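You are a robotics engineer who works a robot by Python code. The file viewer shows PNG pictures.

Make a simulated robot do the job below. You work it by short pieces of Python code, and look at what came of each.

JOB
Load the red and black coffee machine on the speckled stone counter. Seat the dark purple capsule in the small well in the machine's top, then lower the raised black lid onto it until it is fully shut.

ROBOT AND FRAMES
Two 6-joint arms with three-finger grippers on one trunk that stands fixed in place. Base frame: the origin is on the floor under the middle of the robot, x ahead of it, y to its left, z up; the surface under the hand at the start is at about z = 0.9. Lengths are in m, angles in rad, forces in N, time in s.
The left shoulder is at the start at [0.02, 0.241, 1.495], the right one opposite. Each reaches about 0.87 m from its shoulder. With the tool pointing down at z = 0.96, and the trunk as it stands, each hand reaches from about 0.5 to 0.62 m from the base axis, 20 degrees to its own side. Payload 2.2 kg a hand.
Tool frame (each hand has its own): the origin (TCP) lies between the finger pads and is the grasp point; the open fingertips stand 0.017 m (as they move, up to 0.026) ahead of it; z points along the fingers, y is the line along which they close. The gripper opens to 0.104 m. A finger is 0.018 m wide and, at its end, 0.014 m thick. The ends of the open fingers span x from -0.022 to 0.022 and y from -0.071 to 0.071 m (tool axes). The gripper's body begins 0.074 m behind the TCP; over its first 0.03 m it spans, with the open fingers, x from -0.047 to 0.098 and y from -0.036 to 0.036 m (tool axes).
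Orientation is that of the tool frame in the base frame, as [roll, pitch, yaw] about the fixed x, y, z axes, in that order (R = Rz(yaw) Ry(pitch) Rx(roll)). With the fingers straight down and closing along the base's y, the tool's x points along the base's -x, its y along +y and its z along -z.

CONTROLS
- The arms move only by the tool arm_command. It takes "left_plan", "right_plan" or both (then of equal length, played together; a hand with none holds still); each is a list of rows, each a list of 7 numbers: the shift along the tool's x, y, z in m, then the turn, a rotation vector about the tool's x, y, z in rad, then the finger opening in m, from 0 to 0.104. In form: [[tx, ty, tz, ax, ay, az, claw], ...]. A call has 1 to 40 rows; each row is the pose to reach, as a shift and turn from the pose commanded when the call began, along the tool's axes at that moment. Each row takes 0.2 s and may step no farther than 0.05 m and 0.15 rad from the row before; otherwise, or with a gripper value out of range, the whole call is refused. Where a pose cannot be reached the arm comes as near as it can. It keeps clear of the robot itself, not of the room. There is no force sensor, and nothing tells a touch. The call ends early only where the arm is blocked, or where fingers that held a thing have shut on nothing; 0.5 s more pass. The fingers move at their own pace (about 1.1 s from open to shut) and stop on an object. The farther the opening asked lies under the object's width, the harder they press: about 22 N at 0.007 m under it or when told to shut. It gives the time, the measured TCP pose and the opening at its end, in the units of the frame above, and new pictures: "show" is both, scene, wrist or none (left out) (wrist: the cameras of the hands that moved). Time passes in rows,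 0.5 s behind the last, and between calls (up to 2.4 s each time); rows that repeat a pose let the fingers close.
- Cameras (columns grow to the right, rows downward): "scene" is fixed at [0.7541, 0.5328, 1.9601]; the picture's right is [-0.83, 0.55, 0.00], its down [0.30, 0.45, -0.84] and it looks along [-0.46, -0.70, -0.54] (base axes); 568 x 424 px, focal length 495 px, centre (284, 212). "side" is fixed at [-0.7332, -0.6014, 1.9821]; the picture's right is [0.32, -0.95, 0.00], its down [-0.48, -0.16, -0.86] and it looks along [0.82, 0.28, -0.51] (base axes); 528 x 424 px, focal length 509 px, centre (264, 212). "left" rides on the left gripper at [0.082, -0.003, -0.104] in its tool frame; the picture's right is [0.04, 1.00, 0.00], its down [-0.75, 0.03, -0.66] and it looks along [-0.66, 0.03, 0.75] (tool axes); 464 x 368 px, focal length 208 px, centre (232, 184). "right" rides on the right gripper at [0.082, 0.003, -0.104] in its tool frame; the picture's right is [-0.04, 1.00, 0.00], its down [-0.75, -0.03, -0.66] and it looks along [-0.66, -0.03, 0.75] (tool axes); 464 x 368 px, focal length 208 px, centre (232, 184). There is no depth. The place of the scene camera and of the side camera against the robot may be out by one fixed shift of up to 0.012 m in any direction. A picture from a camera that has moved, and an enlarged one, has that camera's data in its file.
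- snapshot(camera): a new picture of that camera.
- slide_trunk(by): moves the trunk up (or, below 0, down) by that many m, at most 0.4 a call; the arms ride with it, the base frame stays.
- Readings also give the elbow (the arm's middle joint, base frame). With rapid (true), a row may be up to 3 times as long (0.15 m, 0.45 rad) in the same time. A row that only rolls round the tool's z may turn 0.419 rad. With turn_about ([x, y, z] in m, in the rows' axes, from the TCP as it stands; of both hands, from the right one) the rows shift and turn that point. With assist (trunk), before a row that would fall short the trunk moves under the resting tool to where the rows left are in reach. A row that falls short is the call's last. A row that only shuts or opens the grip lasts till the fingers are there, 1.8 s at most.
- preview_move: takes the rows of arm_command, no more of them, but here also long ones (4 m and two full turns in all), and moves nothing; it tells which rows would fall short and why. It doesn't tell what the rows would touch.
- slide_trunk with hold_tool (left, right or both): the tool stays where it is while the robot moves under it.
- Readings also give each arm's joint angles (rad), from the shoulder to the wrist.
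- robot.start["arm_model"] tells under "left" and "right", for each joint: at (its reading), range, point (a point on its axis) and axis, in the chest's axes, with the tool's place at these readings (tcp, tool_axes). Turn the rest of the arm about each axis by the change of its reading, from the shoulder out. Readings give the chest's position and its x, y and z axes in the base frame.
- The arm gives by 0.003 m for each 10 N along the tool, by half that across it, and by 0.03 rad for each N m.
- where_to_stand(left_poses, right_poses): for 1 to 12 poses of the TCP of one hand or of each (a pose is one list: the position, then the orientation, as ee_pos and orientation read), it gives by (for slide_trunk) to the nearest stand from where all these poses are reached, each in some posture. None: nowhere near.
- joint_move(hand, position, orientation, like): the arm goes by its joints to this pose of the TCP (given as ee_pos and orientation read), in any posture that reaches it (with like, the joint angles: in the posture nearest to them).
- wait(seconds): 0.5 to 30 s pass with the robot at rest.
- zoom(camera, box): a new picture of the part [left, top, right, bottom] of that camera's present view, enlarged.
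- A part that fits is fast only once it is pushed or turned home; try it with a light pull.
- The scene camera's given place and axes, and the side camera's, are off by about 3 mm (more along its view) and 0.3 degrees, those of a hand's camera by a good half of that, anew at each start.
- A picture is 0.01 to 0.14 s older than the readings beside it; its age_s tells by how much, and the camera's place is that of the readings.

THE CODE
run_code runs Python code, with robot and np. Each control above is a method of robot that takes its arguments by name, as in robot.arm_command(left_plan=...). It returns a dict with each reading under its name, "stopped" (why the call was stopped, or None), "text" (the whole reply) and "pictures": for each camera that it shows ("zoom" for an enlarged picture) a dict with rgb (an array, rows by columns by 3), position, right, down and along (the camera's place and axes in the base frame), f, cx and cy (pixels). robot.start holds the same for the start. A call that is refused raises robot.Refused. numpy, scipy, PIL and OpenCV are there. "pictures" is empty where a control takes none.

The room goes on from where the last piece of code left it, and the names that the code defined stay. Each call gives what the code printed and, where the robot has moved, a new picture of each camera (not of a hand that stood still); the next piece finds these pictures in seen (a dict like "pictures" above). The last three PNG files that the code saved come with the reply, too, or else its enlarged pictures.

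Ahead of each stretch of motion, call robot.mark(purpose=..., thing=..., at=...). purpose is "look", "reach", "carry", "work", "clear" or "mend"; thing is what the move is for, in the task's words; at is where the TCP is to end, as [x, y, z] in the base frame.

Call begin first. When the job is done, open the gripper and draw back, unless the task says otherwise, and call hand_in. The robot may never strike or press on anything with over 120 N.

Request:
begin()

```text
The code runs in /workdir/runs/start0.
t: 0.0
left_ee_pos: [0.267, 0.33, 1.4772]
left_orientation: [3.141, -0.001, 3.14]
left_opening: 0.1041
left_joint angles: [0.257, 2.522, 0.0, 2.3, -0.639, 1.227, -2.719]
left_elbow: [-0.022, 0.4388, 1.7736]
right_ee_pos: [0.3542, -0.3848, 1.4777]
right_orientation: [-3.141, 0.0, -3.141]
right_opening: 0.1041
right_joint angles: [-0.005, 2.51, 0.0, 1.981, 2.466, -1.236, 0.253]
right_elbow: [0.0495, -0.4413, 1.7697]
trunk travel left (down, up): [-0.687, 0.055]
chest position: [-0.0004, -0.0006, 1.4938]
chest axes: [[1.0, 0.0, -0.0009], [0.0, 1.0, 0.0], [0.0009, 0.0, 1.0]]
at 0 s; pictures: scene, right, left, side
```

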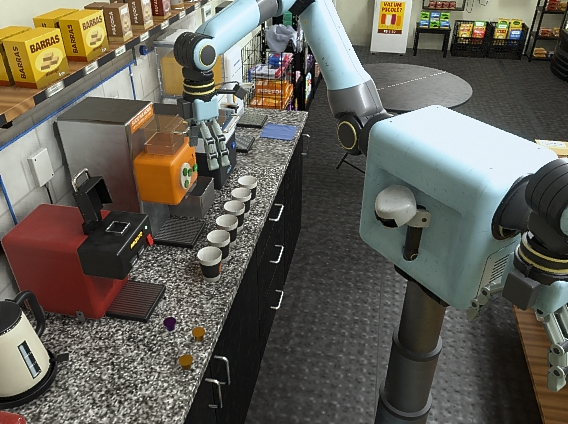

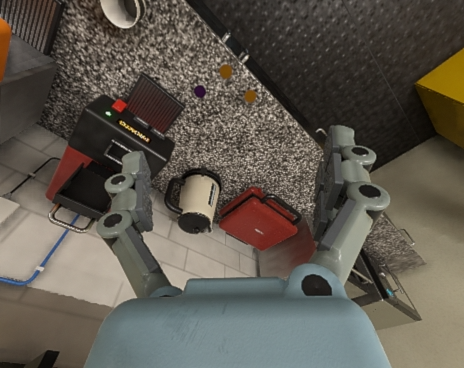

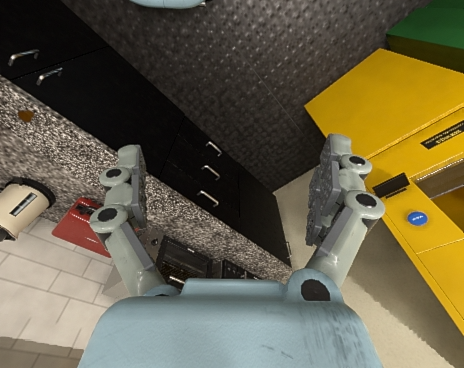

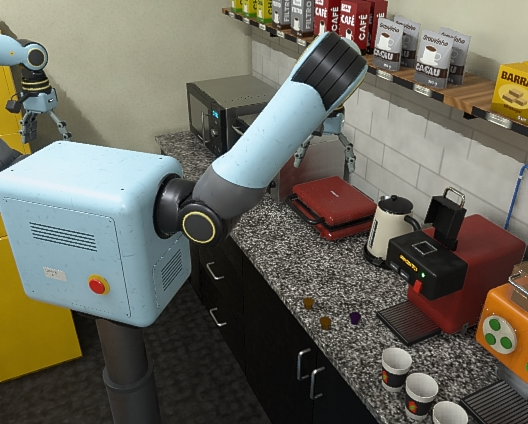

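```python
from PIL import Image
import json
print({k:v for k,v in robot.start.items() if k not in('pictures','text')})
for k,p in robot.start['pictures'].items():
    print(k,{a:b for a,b in p.items() if a!='rgb'})
Z={}
def zoom(name,cam,box):
    r=robot.zoom(camera=cam,box=box)
    p=r['pictures']['zoom']; Z[name]=p
    Image.fromarray(np.array(p['rgb']).astype('uint8')).save(name+'.png')
    print(name,np.array(p['rgb']).shape,{a:b for a,b in p.items() if a!='rgb'})
    return p
zoom('sc_m','scene',[60,160,180,290])
zoom('si_m','side',[375,180,495,300])
zoom('r_m','right',[40,80,190,240]);
```

```text
{'stopped': None, 't': 0.0, 'left_ee_pos': [0.267, 0.33, 1.4772], 'left_orientation': [3.141, -0.001, 3.14], 'left_opening': 0.1041, 'left_joint angles': [0.257, 2.522, 0.0, 2.3, -0.639, 1.227, -2.719], 'left_elbow': [-0.022, 0.4388, 1.7736], 'right_ee_pos': [0.3542, -0.3848, 1.4777], 'right_orientation': [-3.141, 0.0, -3.141], 'right_opening': 0.1041, 'right_joint angles': [-0.005, 2.51, 0.0, 1.981, 2.466, -1.236, 0.253], 'right_elbow': [0.0495, -0.4413, 1.7697], 'trunk travel left (down, up)': [-0.687, 0.055], 'chest position': [-0.0004, -0.0006, 1.4938], 'chest axes': [[1.0, 0.0, -0.0009], [0.0, 1.0, 0.0], [0.0009, 0.0, 1.0]], 'arm_model': {'left': {'at': [0.25587, 2.5227, 0.0, 2.29982, -0.63879, 1.22714, -2.71852], 'range': [[-1.15192, 2.96706], [-0.40143, 2.56563], [0.0, 0.0], [0.03491, 2.51327], [-2.86234, 2.86234], [-2.00713, 2.00713], [-3.00197, 3.00197]], 'point': [[0.0197, 0.1702, 0.0002], [0.0197, 0.2412, 0.0002], [-0.0015, 0.3009, 0.0814], [-0.0217, 0.4403, 0.2784], [0.0803, 0.4143, 0.2673], [0.2654, 0.331, 0.1949], [0.2654, 0.331, 0.1399]], 'axis': [[0.0, -1.0, 0.0], [0.9674, 0.0, 0.2533], [0.0, 0.0, 0.0], [0.147, 0.8145, -0.5613], [-0.8589, 0.3865, 0.3359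], [0.4105, 0.9119, 0.0004], [-0.0011, 0.0001, 1.0]], 'slides': [False, False, False, False, False, False, False], 'tcp': [0.2656, 0.331, -0.0172], 'tool_axes': [[-1.0, -0.0001, -0.0011], [-0.0001, 1.0, -0.0001], [0.0011, -0.0001, -1.0]]}, 'right': {'at': [-0.00559, 2.50978, 0.0, 1.98147, 2.46632, -1.23657, 0.25237], 'range': [[-1.15192, 2.96706], [-0.40143, 2.56563], [0.0, 0.0], [0.03491, 2.51327], [-2.86234, 2.86234], [-2.00713, 2.00713], [-3.00197, 3.00197]], 'point': [[0.0197, -0.1702, 0.0002], [0.0197, -0.2412, 0.0002], [0.0202, -0.302, 0.0833], [0.0516, -0.4439, 0.277], [0.1567, -0.4364, 0.2663], [0.3538, -0.3856, 0.1958], [0.3538, -0.3856, 0.1408]], 'axis': [[0.0, -1.0, 0.0], [-1.0, 0.0, 0.0054], [0.0, 0.0, 0.0], [0.0032, 0.807, 0.5906], [0.9151, 0.2358, -0.3272], [0.2496, -0.9683, 0.0002], [0.001, 0.0, -1.0]], 'slides': [False, False, False, False, False, False, False], 'tcp': [0.354, -0.3856, -0.0163], 'tool_axes': [[-1.0, 0.0, -0.001], [0.0, 1.0, 0.0], [0.001, 0.0, -1.0]]}}}
scene {'position': array([0.7541, 0.5328, 1.9601]), 'right': array([-0.8327,  0.5537,  0.    ]), 'down': array([ 0.3013,  0.4531, -0.839 ]), 'along': array([-0.4646, -0.6986, -0.5442]), 'f': 495.0, 'cx': 284.0, 'cy': 212.0, 'age_s': 0.038}
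right {'position': array([ 0.2739, -0.3819,  1.5813]), 'right': array([ 0.0404,  0.9992, -0.    ]), 'down': array([ 0.7545, -0.0304,  0.6556]), 'along': array([ 0.6551, -0.0265, -0.7551]), 'f': 207.8, 'cx': 232.0, 'cy': 184.0, 'age_s': 0.056}
left {'position': array([0.1848, 0.3264, 1.5813]), 'right': array([-4.060e-02,  9.992e-01, -8.000e-04]), 'down': array([0.7544, 0.0312, 0.6557]), 'along': array([ 0.6552,  0.0261, -0.755 ]), 'f': 207.8, 'cx': 232.0, 'cy': 184.0, 'age_s': 0.024}
side {'position': array([-0.7332, -0.6014,  1.9821]), 'right': array([ 0.3244, -0.9459,  0.    ]), 'down': array([-0.4792, -0.1643, -0.8622]), 'along': array([ 0.8156,  0.2797, -0.5066]), 'f': 508.9, 'cx': 264.0, 'cy': 212.0, 'age_s': 0.033}
sc_m (424, 568, 3) {'position': array([0.7541, 0.5328, 1.9601]), 'right': array([-0.8327,  0.5537,  0.    ]), 'down': array([ 0.3013,  0.4531, -0.839 ]), 'along': array([-0.4646, -0.6986, -0.5442]), 'f': 1614.5, 'cx': 818.9, 'cy': 169.6, 'age_s': 0.038}
si_m (424, 528, 3) {'position': array([-0.7332, -0.6014,  1.9821]), 'right': array([ 0.3244, -0.9459,  0.    ]), 'down': array([-0.4792, -0.1643, -0.8622]), 'along': array([ 0.8156,  0.2797, -0.5066]), 'f': 1798.2, 'cx': -340.2, 'cy': 113.1, 'age_s': 0.033}
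r_m (368, 464, 3) {'position': array([ 0.2739, -0.3819,  1.5813]), 'right': array([ 0.0404,  0.9992, -0.    ]), 'down': array([ 0.7545, -0.0304,  0.6556]), 'along': array([ 0.6551, -0.0265, -0.7551]), 'f': 477.9, 'cx': 501.1, 'cy': 239.2, 'age_s': 0.056}
at 0 s; pictures: sc_m.png, si_m.png, r_m.png
```

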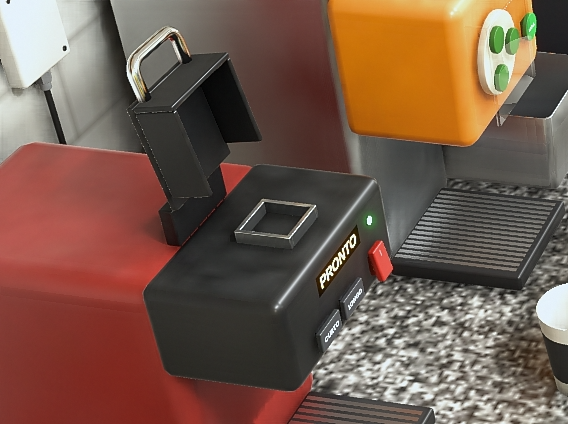

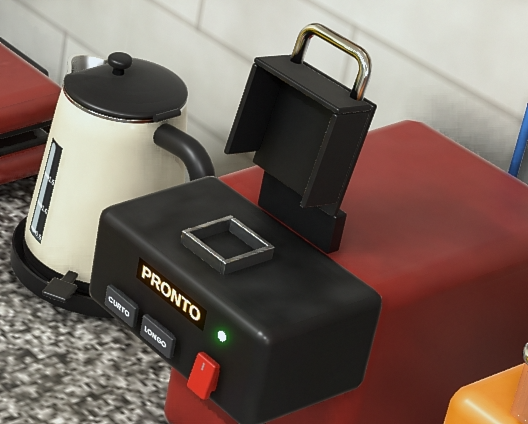

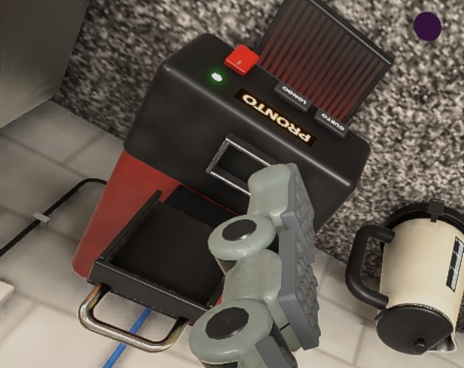

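```python
zoom('sc_c','scene',[150,305,230,375])
zoom('si_c','side',[290,280,378,350])
zoom('r_c','right',[185,55,265,115]);
```

```text
sc_c (424, 568, 3) {'position': array([0.7541, 0.5328, 1.9601]), 'right': array([-0.8327,  0.5537,  0.    ]), 'down': array([ 0.3013,  0.4531, -0.839 ]), 'along': array([-0.4646, -0.6986, -0.5442]), 'f': 2998.3, 'cx': 853.4, 'cy': -563.3, 'age_s': 0.038}
si_c (424, 528, 3) {'position': array([-0.7332, -0.6014,  1.9821]), 'right': array([ 0.3244, -0.9459,  0.    ]), 'down': array([-0.4792, -0.1643, -0.8622]), 'along': array([ 0.8156,  0.2797, -0.5066]), 'f': 3053.6, 'cx': -156.0, 'cy': -406.0, 'age_s': 0.033}
r_c (368, 464, 3) {'position': array([ 0.2739, -0.3819,  1.5813]), 'right': array([ 0.0404,  0.9992, -0.    ]), 'down': array([ 0.7545, -0.0304,  0.6556]), 'along': array([ 0.6551, -0.0265, -0.7551]), 'f': 1205.3, 'cx': 272.6, 'cy': 758.2, 'age_s': 0.056}
at 0 s; pictures: sc_c.png, si_c.png, r_c.png
```

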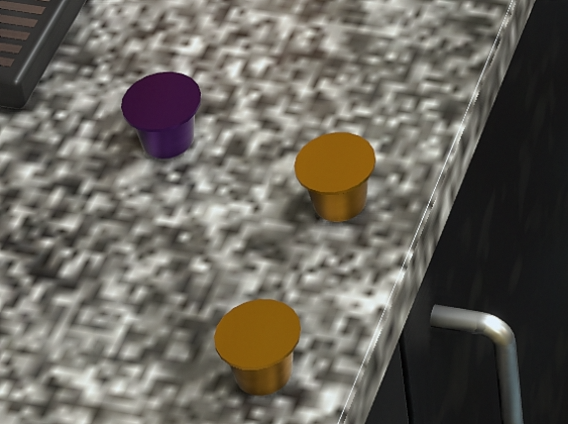

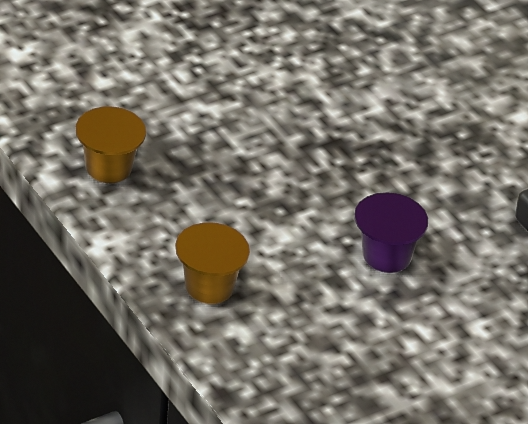

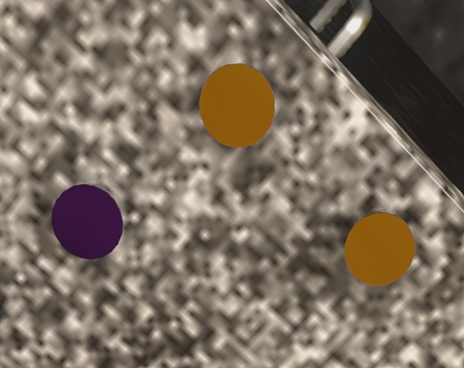

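```python
zoom('sc_w','scene',[85,200,151,250])
zoom('si_w','side',[395,222,457,272])
zoom('r_w','right',[90,125,150,175]);
```

```text
sc_w (424, 568, 3) {'position': array([0.7541, 0.5328, 1.9601]), 'right': array([-0.8327,  0.5537,  0.    ]), 'down': array([ 0.3013,  0.4531, -0.839 ]), 'along': array([-0.4646, -0.6986, -0.5442]), 'f': 4197.7, 'cx': 1691.7, 'cy': 101.8, 'age_s': 0.038}
si_w (424, 528, 3) {'position': array([-0.7332, -0.6014,  1.9821]), 'right': array([ 0.3244, -0.9459,  0.    ]), 'down': array([-0.4792, -0.1643, -0.8622]), 'along': array([ 0.8156,  0.2797, -0.5066]), 'f': 4315.8, 'cx': -1109.8, 'cy': -84.8, 'age_s': 0.033}
r_w (368, 464, 3) {'position': array([ 0.2739, -0.3819,  1.5813]), 'right': array([ 0.0404,  0.9992, -0.    ]), 'down': array([ 0.7545, -0.0304,  0.6556]), 'along': array([ 0.6551, -0.0265, -0.7551]), 'f': 1529.4, 'cx': 1056.3, 'cy': 434.2, 'age_s': 0.056}
at 0 s; pictures: sc_w.png, si_w.png, r_w.png
```

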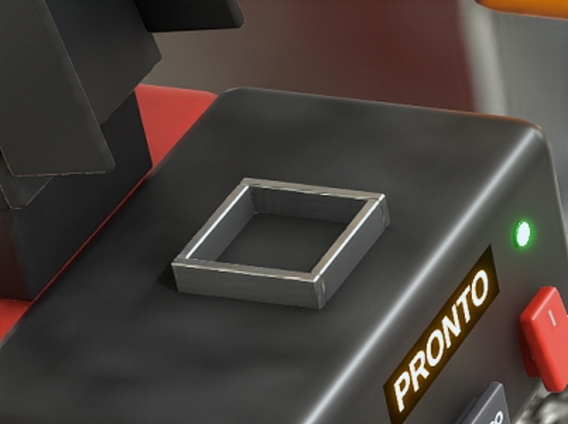

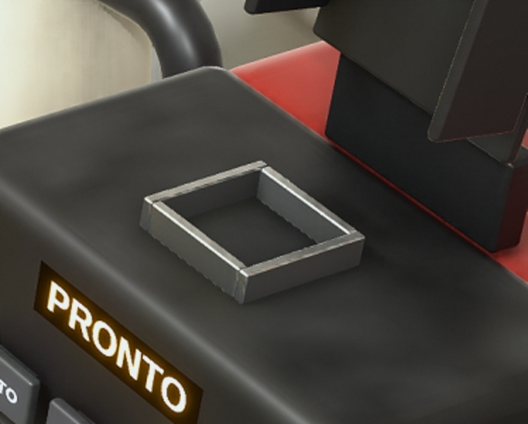

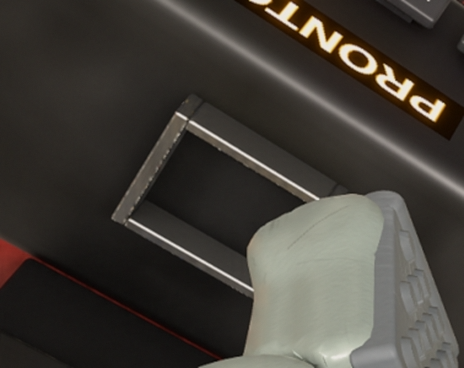

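```python
zoom('sc_l','scene',[50,163,150,238])
zoom('si_l','side',[400,182,493,257])
zoom('r_l','right',[35,155,135,235]);
```

```text
sc_l (424, 568, 3) {'position': array([0.7541, 0.5328, 1.9601]), 'right': array([-0.8327,  0.5537,  0.    ]), 'down': array([ 0.3013,  0.4531, -0.839 ]), 'along': array([-0.4646, -0.6986, -0.5442]), 'f': 2798.5, 'cx': 1324.2, 'cy': 277.0, 'age_s': 0.038}
si_l (424, 528, 3) {'position': array([-0.7332, -0.6014,  1.9821]), 'right': array([ 0.3244, -0.9459,  0.    ]), 'down': array([-0.4792, -0.1643, -0.8622]), 'along': array([ 0.8156,  0.2797, -0.5066]), 'f': 2877.2, 'cx': -767.7, 'cy': 169.6, 'age_s': 0.033}
r_l (368, 464, 3) {'position': array([ 0.2739, -0.3819,  1.5813]), 'right': array([ 0.0404,  0.9992, -0.    ]), 'down': array([ 0.7545, -0.0304,  0.6556]), 'along': array([ 0.6551, -0.0265, -0.7551]), 'f': 955.9, 'cx': 908.2, 'cy': 133.4, 'age_s': 0.056}
at 0 s; pictures: sc_l.png, si_l.png, r_l.png
```

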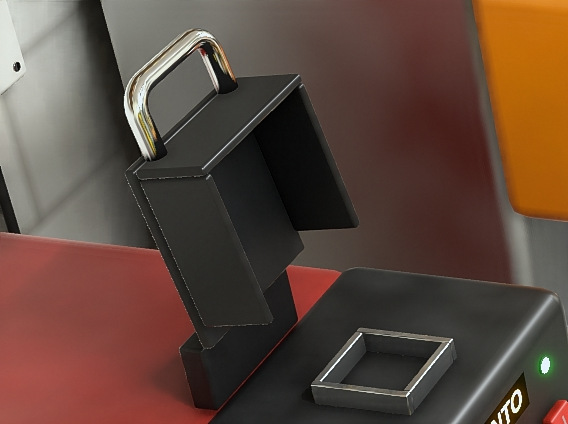

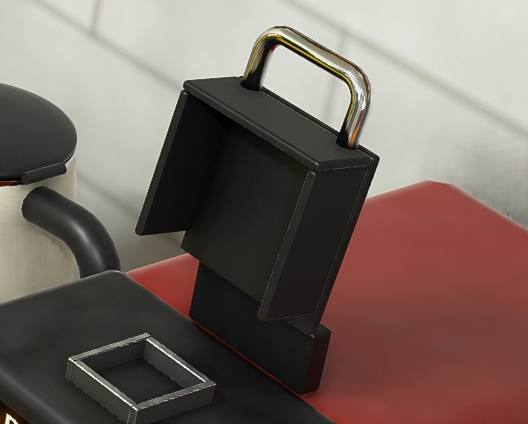

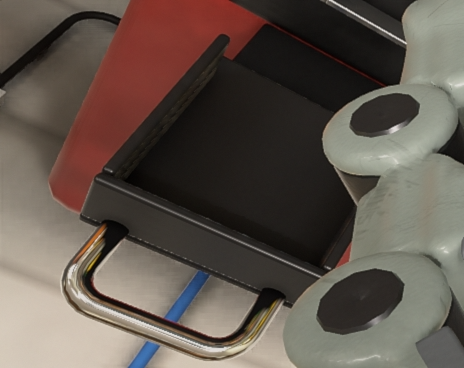

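```python
np.set_printoptions(precision=4,suppress=True,linewidth=150)
from scipy.spatial.transform import Rotation as Rot
def ray(p,u,v):
    d=np.array(p['along'])+np.array(p['right'])*(u-p['cx'])/p['f']+np.array(p['down'])*(v-p['cy'])/p['f']
    return np.array(p['position']),d/np.linalg.norm(d)
def proj(p,X):
    d=np.array(X)-np.array(p['position']); z=d@np.array(p['along'])
    return np.array([p['cx']+p['f']*(d@np.array(p['right']))/z,p['cy']+p['f']*(d@np.array(p['down']))/z]).T
def tri(obs):
    A=np.zeros((3,3));b=np.zeros(3);R=[]
    for n,u,v in obs:
        o,d=ray(Z[n],u,v);M=np.eye(3)-np.outer(d,d);A+=M;b+=M@o;R.append((o,M))
    X=np.linalg.solve(A,b)
    return X,np.array([np.linalg.norm(M@(X-o)) for o,M in R])
def onz(n,u,v,z):
    o,d=ray(Z[n],u,v);return o+d*(z-o[2])/d[2]
OB={
'cap':[('sc_c',161.5,100.5),('si_c',391.5,218.5),('r_c',87,221.5)],
'o1':[('sc_c',335.5,162),('si_c',212.5,248.5),('r_c',237,105.5)],
'o2':[('sc_c',258,332.5),('si_c',111,130.5),('r_c',379.5,248.5)],
'wBR':[('sc_w',245,179),('si_w',365,237),('r_w',112,218)],
'wFR':[('sc_w',385,196),('si_w',246,276),('r_w',175,112)],
'wFL':[('sc_w',319,281),('si_w',143,198)],
'wBL':[('sc_w',172,264),('si_w',262,161)],
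'wFLb':[('sc_w',322,308),('si_w',140,224)],
'wFRb':[('sc_w',389,222),('si_w',243,303),('r_w',192,94)],
'lidFR_bottom':[('sc_l',300,75),('si_l',318,166),('r_l',97,175)],
'lidFL_bottom':[('sc_l',207,171),('si_l',184,84)],
'lidFR_top':[('si_l',379,157),('r_l',80,216)],
'skirtR_back':[('sc_l',359,226),('si_l',265,321),('r_l',221,35)],
'skirtL_back':[('sc_l',267,325),('si_l',136,232)],
'hR':[('sc_l',227,87),('si_l',347,143),('r_l',116,228)],
'hL':[('sc_l',154,154),('si_l',251,85),('r_l',273,296)],
'led':[('sc_w',523,233),('si_m',222,336),('r_m',217,77)],
}
P={}
for k,o in OB.items():
    X,r=tri(o);P[k]=X;print(k,X,r)
    if len(o)==3: print('      pairs',tri(o[:2])[0],tri(o[1:])[0],tri(o[::2])[0])
```

```text
cap [ 0.465  -0.4854  0.9324] [0.0029 0.0043 0.0027]
      pairs [ 0.4631 -0.4858  0.9321] [ 0.4695 -0.4847  0.9243] [ 0.4661 -0.4843  0.9377]
o1 [ 0.4141 -0.405   0.9325] [0.0028 0.0043 0.0031]
      pairs [ 0.4119 -0.4054  0.9323] [ 0.4188 -0.4036  0.9236] [ 0.4155 -0.4044  0.9378]
o2 [ 0.4842 -0.3346  0.9323] [0.0024 0.0041 0.003 ]
      pairs [ 0.4823 -0.3348  0.932 ] [ 0.4902 -0.3324  0.9228] [ 0.4853 -0.3347  0.9365]
wBR [ 0.5164 -0.6806  1.1856] [0.0032 0.0038 0.0018]
      pairs [ 0.5152 -0.6813  1.1853] [ 0.519  -0.681   1.1815] [ 0.5169 -0.6785  1.1895]
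wFR [ 0.4814 -0.6458  1.1856] [0.003  0.004  0.0018]
      pairs [ 0.4801 -0.6464  1.1853] [ 0.4838 -0.6461  1.1816] [ 0.482  -0.644   1.1895]
wFL [ 0.5138 -0.6111  1.1856] [0.003 0.003]
wBL [ 0.5498 -0.6467  1.1853] [0.0031 0.0031]
wFLb [ 0.5145 -0.6117  1.175 ] [0.0031 0.0031]
wFRb [ 0.4817 -0.6462  1.1748] [0.0033 0.0038 0.0019]
      pairs [ 0.4803 -0.647   1.1747] [ 0.4845 -0.6466  1.1703] [ 0.4822 -0.6439  1.1792]
lidFR_bottom [ 0.5127 -0.7043  1.3151] [0.004  0.0036 0.0016]
      pairs [ 0.5117 -0.7052  1.3152] [ 0.5143 -0.7043  1.3119] [ 0.5131 -0.7026  1.318 ]
lidFL_bottom [ 0.5728 -0.6421  1.3146] [0.0027 0.0027]
lidFR_top [ 0.5417 -0.7318  1.3066] [0.0014 0.0014]
skirtR_back [ 0.5036 -0.6955  1.2334] [0.0027 0.0036 0.002 ]
      pairs [ 0.5022 -0.6961  1.233 ] [ 0.5061 -0.696   1.23  ] [ 0.504  -0.6931  1.2372]
skirtL_back [ 0.5649 -0.633   1.2333] [0.003 0.003]
hR [ 0.544  -0.717   1.3126] [0.0037 0.0035 0.0016]
      pairs [ 0.543  -0.7179  1.3126] [ 0.5459 -0.7172  1.3095] [ 0.5443 -0.7153  1.3154]
hL [ 0.5887 -0.6728  1.3126] [0.0034 0.0036 0.0011]
      pairs [ 0.588  -0.6734  1.3124] [ 0.59   -0.6726  1.3101] [ 0.5891 -0.6721  1.3149]
led [ 0.4376 -0.6522  1.1495] [0.0038 0.0041 0.0021]
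      pairs [ 0.436  -0.6531  1.1495] [ 0.4403 -0.6525  1.1444] [ 0.4384 -0.6491  1.155 ]
at 0 s; pictures: none, as the robot has not moved
```

```python
zoom('sc_g','scene',[140,70,280,180])
zoom('sc_gl','scene',[440,260,568,400])
zoom('si_gl','side',[0,60,110,150]);
```

```text
sc_g (424, 568, 3) {'position': array([0.7541, 0.5328, 1.9601]), 'right': array([-0.8327,  0.5537,  0.    ]), 'down': array([ 0.3013,  0.4531, -0.839 ]), 'along': array([-0.4646, -0.6986, -0.5442]), 'f': 1908.0, 'cx': 569.2, 'cy': 547.3, 'age_s': 0.038}
sc_gl (424, 568, 3) {'position': array([0.7541, 0.5328, 1.9601]), 'right': array([-0.8327,  0.5537,  0.    ]), 'down': array([ 0.3013,  0.4531, -0.839 ]), 'along': array([-0.4646, -0.6986, -0.5442]), 'f': 1499.2, 'cx': -292.1, 'cy': -145.4, 'age_s': 0.038}
si_gl (424, 528, 3) {'position': array([-0.7332, -0.6014,  1.9821]), 'right': array([ 0.3244, -0.9459,  0.    ]), 'down': array([-0.4792, -0.1643, -0.8622]), 'along': array([ 0.8156,  0.2797, -0.5066]), 'f': 2397.7, 'cx': 1243.7, 'cy': 716.1, 'age_s': 0.033}
at 0 s; pictures: sc_g.png, sc_gl.png, si_gl.png
```

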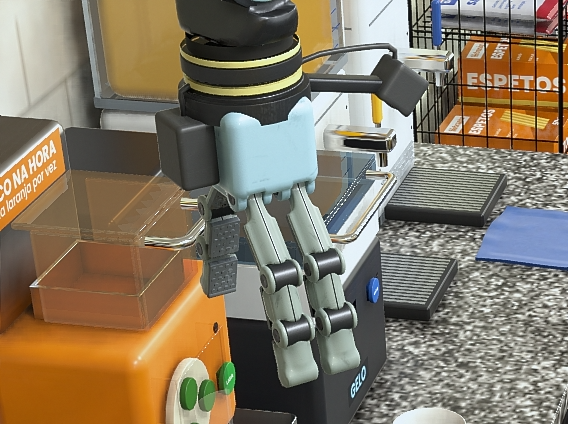

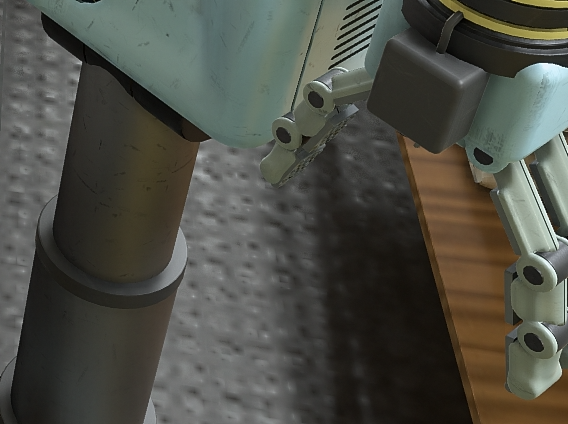

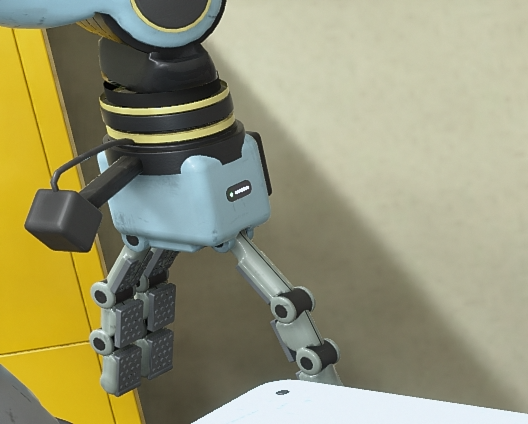

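```python
zoom('si_g','side',[275,100,375,185])
zoom('r_f1','right',[60,140,240,300])
zoom('r_f2','right',[260,115,440,275]);
```

```text
si_g (424, 528, 3) {'position': array([-0.7332, -0.6014,  1.9821]), 'right': array([ 0.3244, -0.9459,  0.    ]), 'down': array([-0.4792, -0.1643, -0.8622]), 'along': array([ 0.8156,  0.2797, -0.5066]), 'f': 2538.7, 'cx': -40.3, 'cy': 558.7, 'age_s': 0.033}
r_f1 (368, 464, 3) {'position': array([ 0.2739, -0.3819,  1.5813]), 'right': array([ 0.0404,  0.9992, -0.    ]), 'down': array([ 0.7545, -0.0304,  0.6556]), 'along': array([ 0.6551, -0.0265, -0.7551]), 'f': 477.9, 'cx': 420.6, 'cy': 101.2, 'age_s': 0.056}
r_f2 (368, 464, 3) {'position': array([ 0.2739, -0.3819,  1.5813]), 'right': array([ 0.0404,  0.9992, -0.    ]), 'down': array([ 0.7545, -0.0304,  0.6556]), 'along': array([ 0.6551, -0.0265, -0.7551]), 'f': 477.9, 'cx': -39.4, 'cy': 158.7, 'age_s': 0.056}
at 0 s; pictures: si_g.png, r_f1.png, r_f2.png
```

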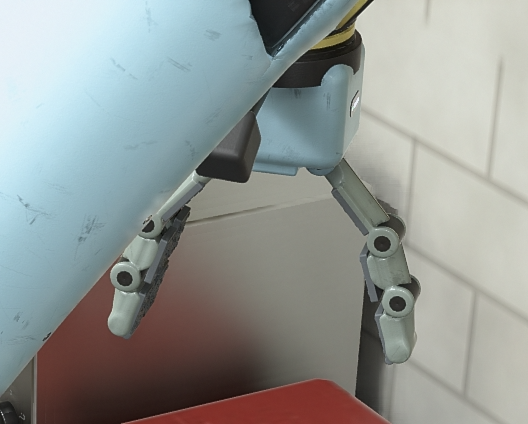

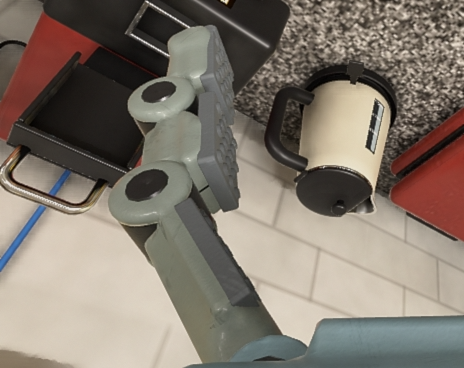

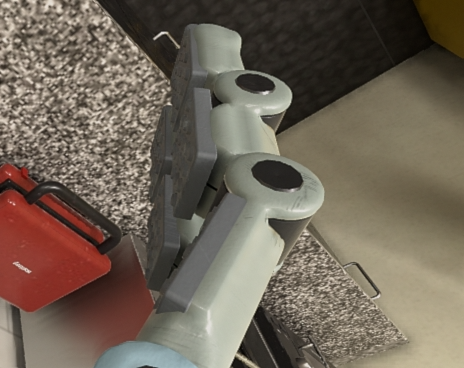

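```python
zoom('l_f1','left',[60,135,220,260]);zoom('l_f2','left',[280,125,440,250]);zoom('l_c','left',[0,40,120,135]);
```

```text
l_f1 (368, 464, 3) {'position': array([0.1848, 0.3264, 1.5813]), 'right': array([-0.0406,  0.9992, -0.0008]), 'down': array([0.7544, 0.0312, 0.6557]), 'along': array([ 0.6552,  0.0261, -0.755 ]), 'f': 602.6, 'cx': 498.8, 'cy': 144.8, 'age_s': 0.024}
l_f2 (368, 464, 3) {'position': array([0.1848, 0.3264, 1.5813]), 'right': array([-0.0406,  0.9992, -0.0008]), 'down': array([0.7544, 0.0312, 0.6557]), 'along': array([ 0.6552,  0.0261, -0.755 ]), 'f': 602.6, 'cx': -139.2, 'cy': 173.8, 'age_s': 0.024}
l_c (368, 464, 3) {'position': array([0.1848, 0.3264, 1.5813]), 'right': array([-0.0406,  0.9992, -0.0008]), 'down': array([0.7544, 0.0312, 0.6557]), 'along': array([ 0.6552,  0.0261, -0.755 ]), 'f': 803.5, 'cx': 897.1, 'cy': 557.1, 'age_s': 0.024}
at 0 s; pictures: l_f1.png, l_f2.png, l_c.png
```

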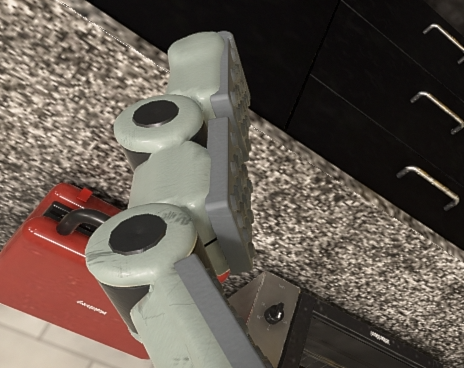

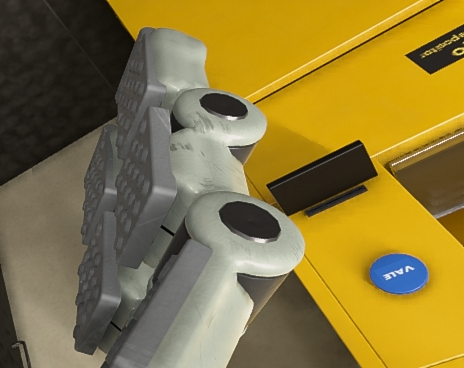

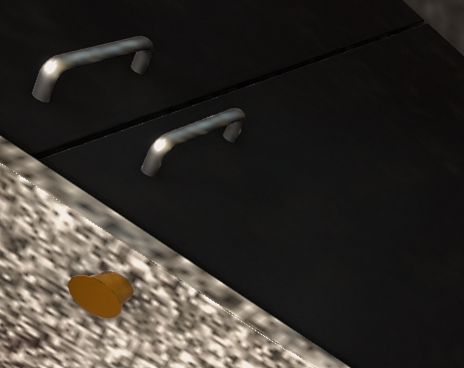

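```python
from scipy.optimize import least_squares
OB['o2']=OB['o2'][:3]+[('l_c',95,297)]
OB.update({
'k_rt_d':[('r_f1',159,92),('si_g',397,304)],
'k_rt_p':[('r_f1',145,185),('si_g',382,243)],
'k_rf_d':[('r_f2',256,83),('si_g',124,278)],
'k_lt_d':[('l_f1',155,112),('si_gl',310,360)],
'k_lt_p':[('l_f1',138,235),('si_gl',285,310)],
'k_lf_d':[('l_f2',224,105),('si_gl',99,345)],
'k_lf_p':[('l_f2',250,220),('si_gl',102,297)],
})
def camof(n): return {'sc':'scene','si':'side','r':'right','l':'left'}[n.split('_')[0]]
CI={'scene':0,'side':1,'right':2,'left':3}
def corr(p,cam,c):
    i=CI[cam];t=c[6*i:6*i+3];w=c[6*i+3:6*i+6]
    B=np.array([p['right'],p['down'],p['along']]).T
    B2=B@Rot.from_rotvec(w).as_matrix()
    q=dict(p);q['position']=np.array(p['position'])+B@t+(c[24:27] if i<2 else 0)
    q['right'],q['down'],q['along']=B2.T
    return q
sig=np.r_[[.002,.002,.004],[.004]*3,[.002,.002,.004],[.004]*3,[.0012,.0012,.002],[.0025]*3,[.0012,.0012,.002],[.0025]*3,[.006]*3]
F0={'scene':495,'side':509,'right':208,'left':208}
def BA():
    keys=list(OB)
    def res(x):
        c=x[:27];r=list(c/sig)
        cams={n:corr(Z[n],camof(n),c) for n in {o[0] for k in keys for o in OB[k]}}
        for j,k in enumerate(keys):
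            X=x[27+3*j:30+3*j]
            for n,u,v in OB[k]:
                s=0.8 if k in('cap','o1','o2','led') else 2.0
                r+=list((proj(cams[n],X)-[u,v])/s)
        return np.array(r)
    x0=np.r_[np.zeros(27),np.concatenate([tri(OB[k])[0] for k in keys])]
    s=least_squares(res,x0,loss='soft_l1',f_scale=2,x_scale=0.003)
    cov=np.linalg.inv(s.jac.T@s.jac)
    return s.x[:27],{k:s.x[27+3*j:30+3*j] for j,k in enumerate(keys)},{k:np.sqrt(np.diag(cov)[27+3*j:30+3*j]) for j,k in enumerate(keys)},s
C,P,SD,s=BA()
print(C.reshape(-1,3),np.sqrt(np.mean(s.fun**2)))
W=np.mean([P[k] for k in('wBR','wFR','wFL','wBL')],0)
lat=(P['wFL']-P['wFR'])+(P['wBL']-P['wBR'])+2*(P['lidFL_bottom']-P['lidFR_bottom'])+2*(P['skirtL_back']-P['skirtR_back'])+(P['hL']-P['hR']);lat[2]=0;lat/=np.linalg.norm(lat)
back=np.cross(lat,[0,0,1]);M=np.array([back,lat,[0,0,1]])
print(W,back,np.degrees(np.arctan2(back[1],back[0])))
for k in P: print(k,P[k],SD[k],M@(P[k]-W))
```

```text
[[-0.0001  0.0002  0.0008]
 [-0.0037  0.0023  0.0018]
 [ 0.0002 -0.0006  0.0008]
 [-0.0003  0.0012  0.0002]
 [-0.0002  0.0001  0.    ]
 [-0.0005  0.0004 -0.0005]
 [ 0.0002 -0.0003 -0.0003]
 [ 0.0002  0.0002  0.    ]
 [ 0.0053 -0.0005  0.0008]] 0.26782040429907855
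[ 0.5195 -0.6468  1.1837] [ 0.7119 -0.7023  0.    ] -44.611901090219654
cap [ 0.4692 -0.4858  0.9298] [0.0018 0.0018 0.0026] [-0.149   0.0793 -0.2539]
o1 [ 0.4182 -0.4052  0.93  ] [0.0017 0.0017 0.0025] [-0.2418  0.1009 -0.2537]
o2 [ 0.4887 -0.3346  0.9298] [0.0018 0.0016 0.0025] [-0.2412  0.2006 -0.2539]
wBR [ 0.5199 -0.6818  1.1837] [0.0019 0.0021 0.0022] [ 0.0248 -0.0246 -0.0001]
wFR [ 0.4849 -0.647   1.1837] [0.0018 0.002  0.0021] [-0.0246 -0.0244 -0.0001]
wFL [ 0.5187 -0.6115  1.184 ] [0.0019 0.002  0.0021] [-0.0254  0.0246  0.0002]
wBL [ 0.5546 -0.6472  1.1837] [0.002  0.0021 0.0022] [ 0.0252  0.0244 -0.0001]
wFLb [ 0.5195 -0.612   1.1733] [0.0019 0.002  0.0021] [-0.0245  0.0247 -0.0104]
wFRb [ 0.4852 -0.6473  1.1728] [0.0018 0.002  0.0021] [-0.0241 -0.0244 -0.0109]
lidFR_bottom [ 0.5159 -0.7055  1.3135] [0.002  0.0021 0.002 ] [ 0.0386 -0.0443  0.1297]
lidFL_bottom [ 0.577  -0.6428  1.3131] [0.0021 0.0021 0.002 ] [0.0381 0.0433 0.1294]
lidFR_top [ 0.5434 -0.733   1.3078] [0.0023 0.0023 0.0021] [ 0.0775 -0.0446  0.1241]
skirtR_back [ 0.5069 -0.6967  1.2317] [0.002  0.0022 0.0022] [ 0.026  -0.0444  0.048 ]
skirtL_back [ 0.5696 -0.6335  1.2318] [0.0021 0.0021 0.0022] [0.0263 0.0446 0.048 ]
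hR [ 0.5473 -0.7183  1.311 ] [0.002  0.0022 0.002 ] [ 0.07   -0.0314  0.1273]
hL [ 0.5922 -0.6742  1.3111] [0.0021 0.0021 0.002 ] [0.0709 0.0316 0.1273]
led [ 0.4411 -0.6533  1.1477] [0.0018 0.002  0.0022] [-0.0513 -0.0597 -0.036 ]
k_rt_d [ 0.3452 -0.4479  1.4931] [0.0018 0.0015 0.0018] [-0.2638  0.0192  0.3094]
k_rt_p [ 0.345  -0.4385  1.522 ] [0.0019 0.0015 0.0018] [-0.2706  0.0257  0.3383]
k_rf_d [ 0.331  -0.3215  1.494 ] [0.0018 0.0015 0.002 ] [-0.3627  0.0992  0.3102]
k_lt_d [0.2557 0.2656 1.493 ] [0.0015 0.0013 0.0016] [-0.8287  0.4643  0.3093]
k_lt_p [0.2566 0.2749 1.5214] [0.0016 0.0012 0.0015] [-0.8345  0.4715  0.3376]
k_lf_d [0.2443 0.3954 1.4899] [0.0022 0.0024 0.0027] [-0.9279  0.5487  0.3061]
k_lf_p [0.246  0.3871 1.518 ] [0.0033 0.0033 0.0031] [-0.9208  0.5439  0.3343]
at 0 s; pictures: none, as the robot has not moved
```

```python
import cv2
def cam(n): return corr(Z[n],camof(n),C)
def overlay(n,polys,out,crop=None,sc=2,pts=()):
    im=np.array(Z[n]['rgb']).astype('uint8');q=cam(n)
    if crop is None: crop=[0,0,im.shape[1],im.shape[0]]
    im=cv2.resize(im[crop[1]:crop[3],crop[0]:crop[2]],None,fx=sc,fy=sc,interpolation=cv2.INTER_CUBIC)
    im=(255*(im/255.)**0.7).astype('uint8')
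    for pl in polys:
        uv=(proj(q,np.array(pl))-crop[:2])*sc-0.5
        cv2.polylines(im,[np.round(uv*16).astype('int32')],False,(0,255,0),1,cv2.LINE_AA,4)
    for X in pts:
        uv=(proj(q,np.array(X))-crop[:2])*sc-0.5
        cv2.circle(im,tuple(int(a) for a in np.round(uv)),3,(255,255,0),-1)
    if out: Image.fromarray(im).save(out)
    return im
def circ(c,r): 
    a=np.linspace(0,2*np.pi,50);return np.array(c)+r*np.c_[np.cos(a),np.sin(a),0*a]
cp=P['cap']
pl=[circ(cp,.0185),circ(cp-[0,0,.028],.0125)]
a=overlay('sc_c',pl,None,[100,55,220,175],4);b=overlay('si_c',pl,None,[330,170,450,290],4)
Image.fromarray(np.hstack([a,b])).save('o1.png')
def mw(b,l,z): return W+np.array([b,l,z])@M
def tric(obs):
    A=np.zeros((3,3));b=np.zeros(3);R=[]
    for n,u,v in obs:
        o,d=ray(cam(n),u,v);Mm=np.eye(3)-np.outer(d,d);A+=Mm;b+=Mm@o;R.append((o,Mm))
    X=np.linalg.solve(A,b)
    return X,np.array([np.linalg.norm(Mm@(X-o)) for o,Mm in R])
def onlat(n,u,v,l):
    o,d=ray(cam(n),u,v);t=(l-(o-W)@lat)/(d@lat);return M@(o+t*d-W)
print('bar side',onlat('si_l',317,54,0),'scene',onlat('sc_l',165,64,0),'right',onlat('r_l',150,327,0))
print('bracket', onlat('si_l',301,394,-.04),onlat('si_l',318,388,-.04),onlat('si_l',331,330,-.04),onlat('si_l',313,337,-.04),onlat('si_l',190,316,.04))
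print('bracket sc', onlat('sc_l',180,348,.04),onlat('sc_l',205,349,.04),onlat('sc_l',196,407,.04),onlat('sc_l',217,410,.04))
print('plate', onlat('si_l',181,247,.045),onlat('si_l',306,335,-.045),onlat('si_l',316,331,-.045),onlat('sc_l',304,246,-.045),onlat('sc_l',203,347,.045),onlat('sc_l',214,347,.045))
overlay('si_l',[], 'o2.png',[100,0,420,424],2);overlay('sc_l',[], 'o3.png',[100,0,480,424],2);
```

```text
bar side [0.0743 0.     0.1584] scene [ 0.0766 -0.      0.1563] right [0.0745 0.     0.1586]
bracket [ 0.0674 -0.04   -0.0096] [ 0.0784 -0.04   -0.0094] [ 0.0781 -0.04    0.0249] [ 0.0666 -0.04    0.0242] [ 0.0703  0.04   -0.0119]
bracket sc [0.0783 0.04   0.025 ] [0.0652 0.04   0.0261] [ 0.0783  0.04   -0.0094] [ 0.0675  0.04   -0.0097]
plate [0.0598 0.045  0.0299] [ 0.0553 -0.045   0.0317] [ 0.0616 -0.045   0.0321] [ 0.0584 -0.045   0.0312] [0.0622 0.045  0.031 ] [0.0564 0.045  0.0318]
at 0 s; pictures: o1.png, o2.png, o3.png
```

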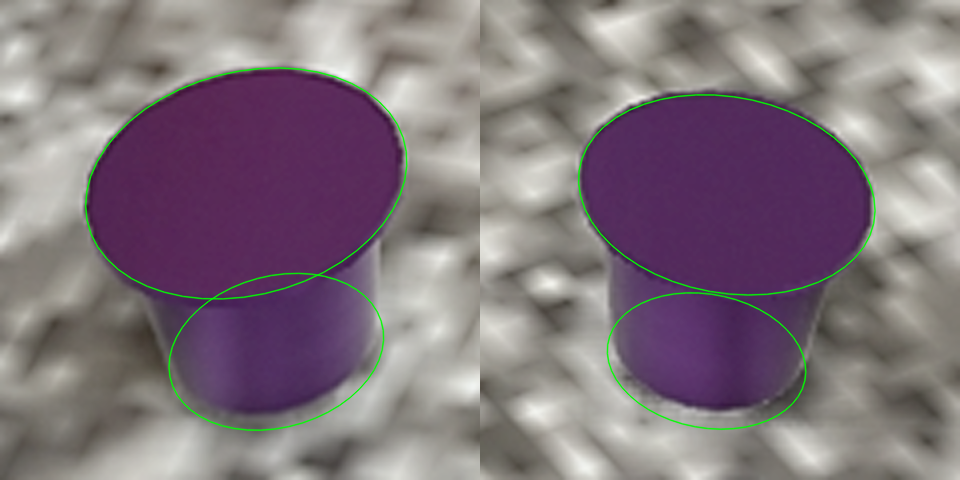

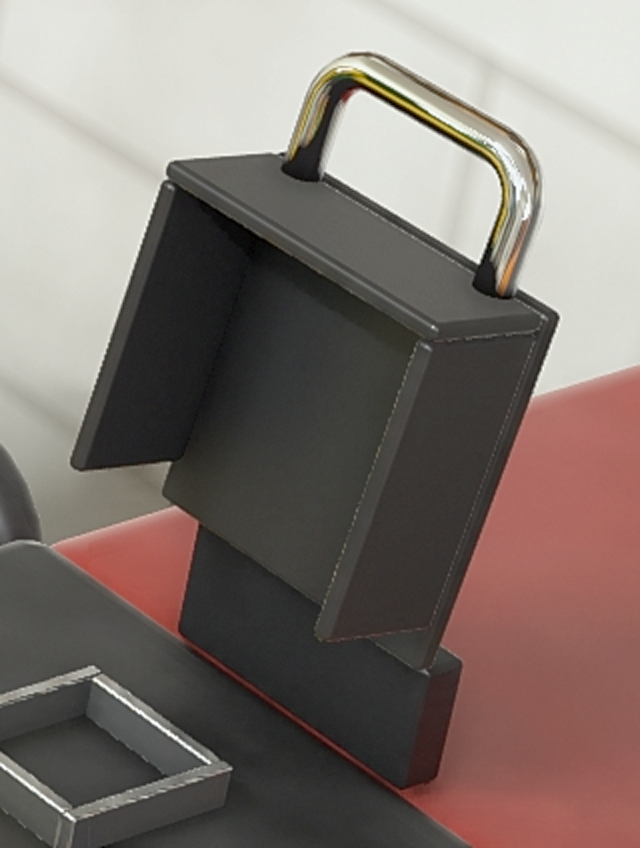

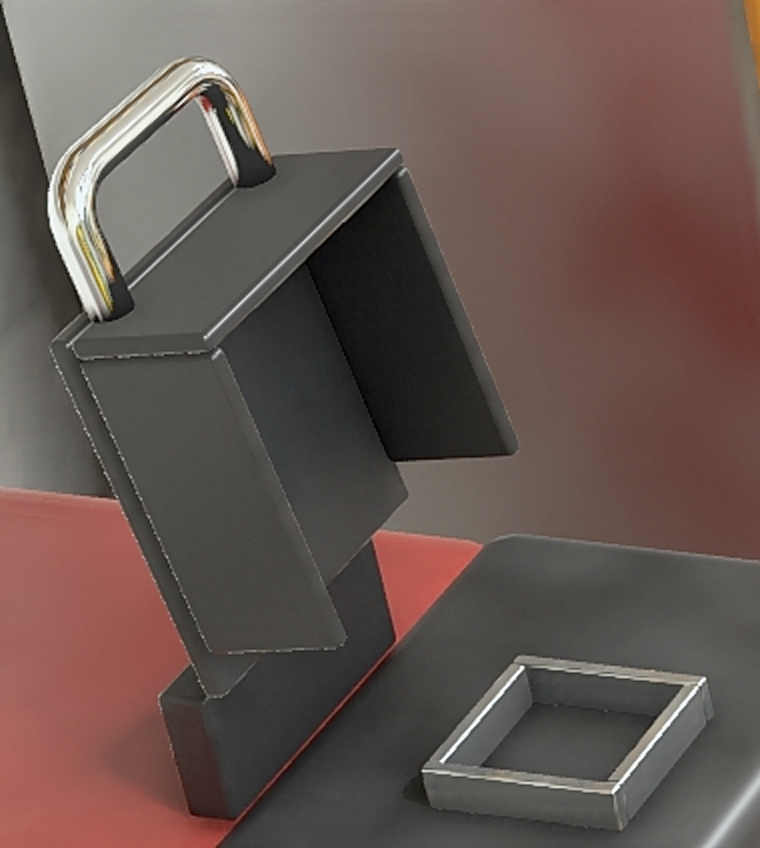

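```python
from scipy.spatial.transform import Slerp
UP=np.array([0,0,1.])
def Rcap(t):
    t=np.radians(t);z=-UP*np.cos(t)+back*np.sin(t);y=lat;return np.array([np.cross(y,z),y,z]).T
def Rlid(t,s):
    t=np.radians(t);z=-UP*np.cos(t)+back*np.sin(t);x=s*lat;return np.array([x,np.cross(z,x),z]).T
am=robot.start['arm_model']['right'];CH=np.array(robot.start['chest position'])
def fk(q,ch=None,full=False):
    T=np.eye(4);pts=[]
    for i in range(7):
        p=np.array(am['point'][i]);pts.append(T[:3,:3]@p+T[:3,3])
        if i==2: continue
        R=Rot.from_rotvec(np.array(am['axis'][i])*(q[i]-am['at'][i])).as_matrix()
        A=np.eye(4);A[:3,:3]=R;A[:3,3]=p-R@p;T=T@A
    c=CH if ch is None else ch
    o=(T[:3,:3]@np.array(am['tcp'])+T[:3,3]+c,T[:3,:3]@np.array(am['tool_axes']).T)
    return o+(np.array(pts)+c,) if full else o
lo,hi=np.array(am['range']).T;IDX=[0,1,3,4,5,6]
def ik(p,R,q0,ch=None):
    def f(x):
        q=np.zeros(7);q[IDX]=x;a,B=fk(q,ch);return np.r_[a-p,0.2*Rot.from_matrix(R.T@B).as_rotvec()]
    s=least_squares(f,np.clip(np.array(q0)[IDX],lo[IDX]+1e-4,hi[IDX]-1e-4),bounds=(lo[IDX],hi[IDX]));q=np.zeros(7);q[IDX]=s.x
    return q,np.linalg.norm(s.fun)
cmd=[np.array(robot.start['right_ee_pos']),Rot.from_euler('xyz',robot.start['right_orientation']).as_matrix(),0.104]
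def rows(path):
    return [[*map(float,cmd[1].T@(p-cmd[0])),*map(float,Rot.from_matrix(cmd[1].T@R).as_rotvec()),float(g)] for p,R,g in path]
def ease(s): return s*s*(3-2*s)
def seg(a,b,n,via=None,e=ease):
    sl=Slerp([0,1],Rot.from_matrix([a[1],b[1]]));out=[]
    for i in range(1,n+1):
        s=e(i/n);cp_=[a[0]]+(via or [])+[b[0]]
        while len(cp_)>1: cp_=[(1-s)*u+s*v for u,v in zip(cp_,cp_[1:])]
        out.append((cp_[0],sl(s).as_matrix(),a[2]+(b[2]-a[2])*s))
    return out
def sim(path,q,step=3):
    for i,(p,R,g) in enumerate(path):
        q,e=ik(p,R,q)
        if i%step==0 or i==len(path)-1: print(i,p,q.round(2),round(e,4),'elbow',fk(q,full=True)[2][3].round(2))
    return q
Rg=Rcap(12);G=cp-0.016*Rg[:,2]
pre=(G-0.06*Rg[:,2],Rg,0.064)
p1=seg(cmd,pre,16)
q=sim(p1+seg(pre,(G,Rg,.064),4),robot.start['right_joint angles'])
Gw=mw(0,0,0.017)-0.016*Rg[:,2]
q=sim(seg((G,Rg,.03),(Gw,Rg,.03),10),q)
for s_ in(1,-1):
    print('lid',s_)
    a=(mw(.0745,0,.165),Rlid(15,s_),.03);b=(mw(-.08,0,.025),Rlid(65,s_),.03)
    sim(seg((Gw,Rg,.03),a,7)+seg(a,b,9,[mw(-.08,0,.17)]),q)
print(robot.preview_move(right_plan=rows(p1+seg(pre,(G,Rg,.064),4)))['text'])
```

```text
0 [ 0.3554 -0.3858  1.4724] [-0.02  2.51  0.    1.99  2.46 -1.22  0.27] 0.0 elbow [ 0.05 -0.44  1.77]
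3 [ 0.3704 -0.3988  1.4037] [-0.13  2.39  0.    2.04  2.26 -1.09  0.49] 0.0 elbow [ 0.08 -0.48  1.74]
6 [ 0.3964 -0.4214  1.2851] [-0.43  2.3   0.    2.03  1.96 -0.82  0.83] 0.0 elbow [ 0.14 -0.5   1.69]
9 [ 0.4251 -0.4463  1.154 ] [-0.88  2.42  0.    1.86  1.79 -0.45  1.2 ] 0.0 elbow [ 0.24 -0.47  1.63]
12 [ 0.4483 -0.4664  1.0479] [-1.15  2.48  0.    1.7   1.55 -0.24  1.63] 0.0301 elbow [ 0.28 -0.45  1.58]
15 [ 0.4579 -0.4747  1.0042] [-1.15  2.43  0.    1.72  1.32 -0.22  1.87] 0.0728 elbow [ 0.27 -0.47  1.57]
18 [ 0.4654 -0.4821  0.9547] [-1.15  2.36  0.    1.72  1.17 -0.2   1.95] 0.1203 elbow [ 0.25 -0.48  1.57]
19 [ 0.4668 -0.4835  0.9455] [-1.15  2.35  0.    1.72  1.15 -0.19  1.97] 0.1291 elbow [ 0.25 -0.49  1.56]
0 [ 0.4682 -0.488   0.9531] [-1.15  2.35  0.    1.71  1.19 -0.19  1.92] 0.1225 elbow [ 0.25 -0.49  1.56]
3 [ 0.4845 -0.5401  1.0409] [-1.15  2.38  0.    1.54  1.88 -0.24  1.24] 0.0534 elbow [ 0.26 -0.48  1.57]
6 [ 0.5063 -0.6097  1.1579] [-1.12  2.38  0.    1.19  2.55 -0.58  0.52] 0.0 elbow [ 0.26 -0.48  1.57]
9 [ 0.5172 -0.6445  1.2164] [-1.05  2.35  0.    1.06  2.59 -0.75  0.4 ] 0.0 elbow [ 0.24 -0.48  1.59]
lid 1
0 [ 0.5202 -0.6475  1.2237] [-1.05  2.36  0.    1.04  2.61 -0.77  0.48] 0.0 elbow [ 0.25 -0.48  1.59]
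3 [ 0.5508 -0.6777  1.2967] [-1.08  2.4   0.    0.75  2.75 -0.98  1.2 ] 0.0 elbow [ 0.26 -0.47  1.59]
6 [ 0.5726 -0.6992  1.3487] [-1.15  2.44  0.    0.49  2.83 -1.13  1.75] 0.0075 elbow [ 0.27 -0.46  1.57]
9 [ 0.5229 -0.6502  1.3413] [-0.61  2.26  0.    1.37  1.94 -0.73  2.43] 0.0 elbow [ 0.17 -0.51  1.65]
12 [ 0.47   -0.598   1.2739] [-0.04  1.26  0.    1.96  0.42 -1.3   2.81] 0.0 elbow [ 0.05 -0.57  1.39]
15 [ 0.4626 -0.5907  1.2087] [-0.18  1.    0.    1.95 -0.1  -1.16  2.89] 0.0 elbow [ 0.02 -0.53  1.3 ]
lid -1
0 [ 0.5202 -0.6475  1.2237] [-1.05  2.36  0.    1.04  2.6  -0.77  0.31] 0.0 elbow [ 0.25 -0.48  1.59]
3 [ 0.5508 -0.6777  1.2967] [-1.09  2.41  0.    0.74  2.73 -0.98 -0.69] 0.0 elbow [ 0.26 -0.47  1.59]
6 [ 0.5726 -0.6992  1.3487] [-1.15  2.44  0.    0.49  2.83 -1.13 -1.4 ] 0.0075 elbow [ 0.27 -0.46  1.57]
9 [ 0.5229 -0.6502  1.3413] [-0.61  2.26  0.    1.37  1.94 -0.73 -0.71] 0.0 elbow [ 0.17 -0.51  1.65]
12 [ 0.47   -0.598   1.2739] [-0.49  1.88  0.    1.96  0.55 -0.98  0.3 ] 0.0 elbow [ 0.1  -0.57  1.57]
15 [ 0.4626 -0.5907  1.2087] [-0.96  2.15  0.    1.95  0.12 -1.15  1.02] 0.0 elbow [ 0.19 -0.53  1.58]
right hand would fall short: row 13, 14, 15, 16, 17, 18, 19, 20 (row 13: joint 1, 2 at its end (1 is at the shoulder); short by 0.028 m and 0.035 rad; another posture of the arm reaches the last pose; with assist the robot looks for a place from which the rows are in reach)
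at 0 s; pictures: scene, side
```

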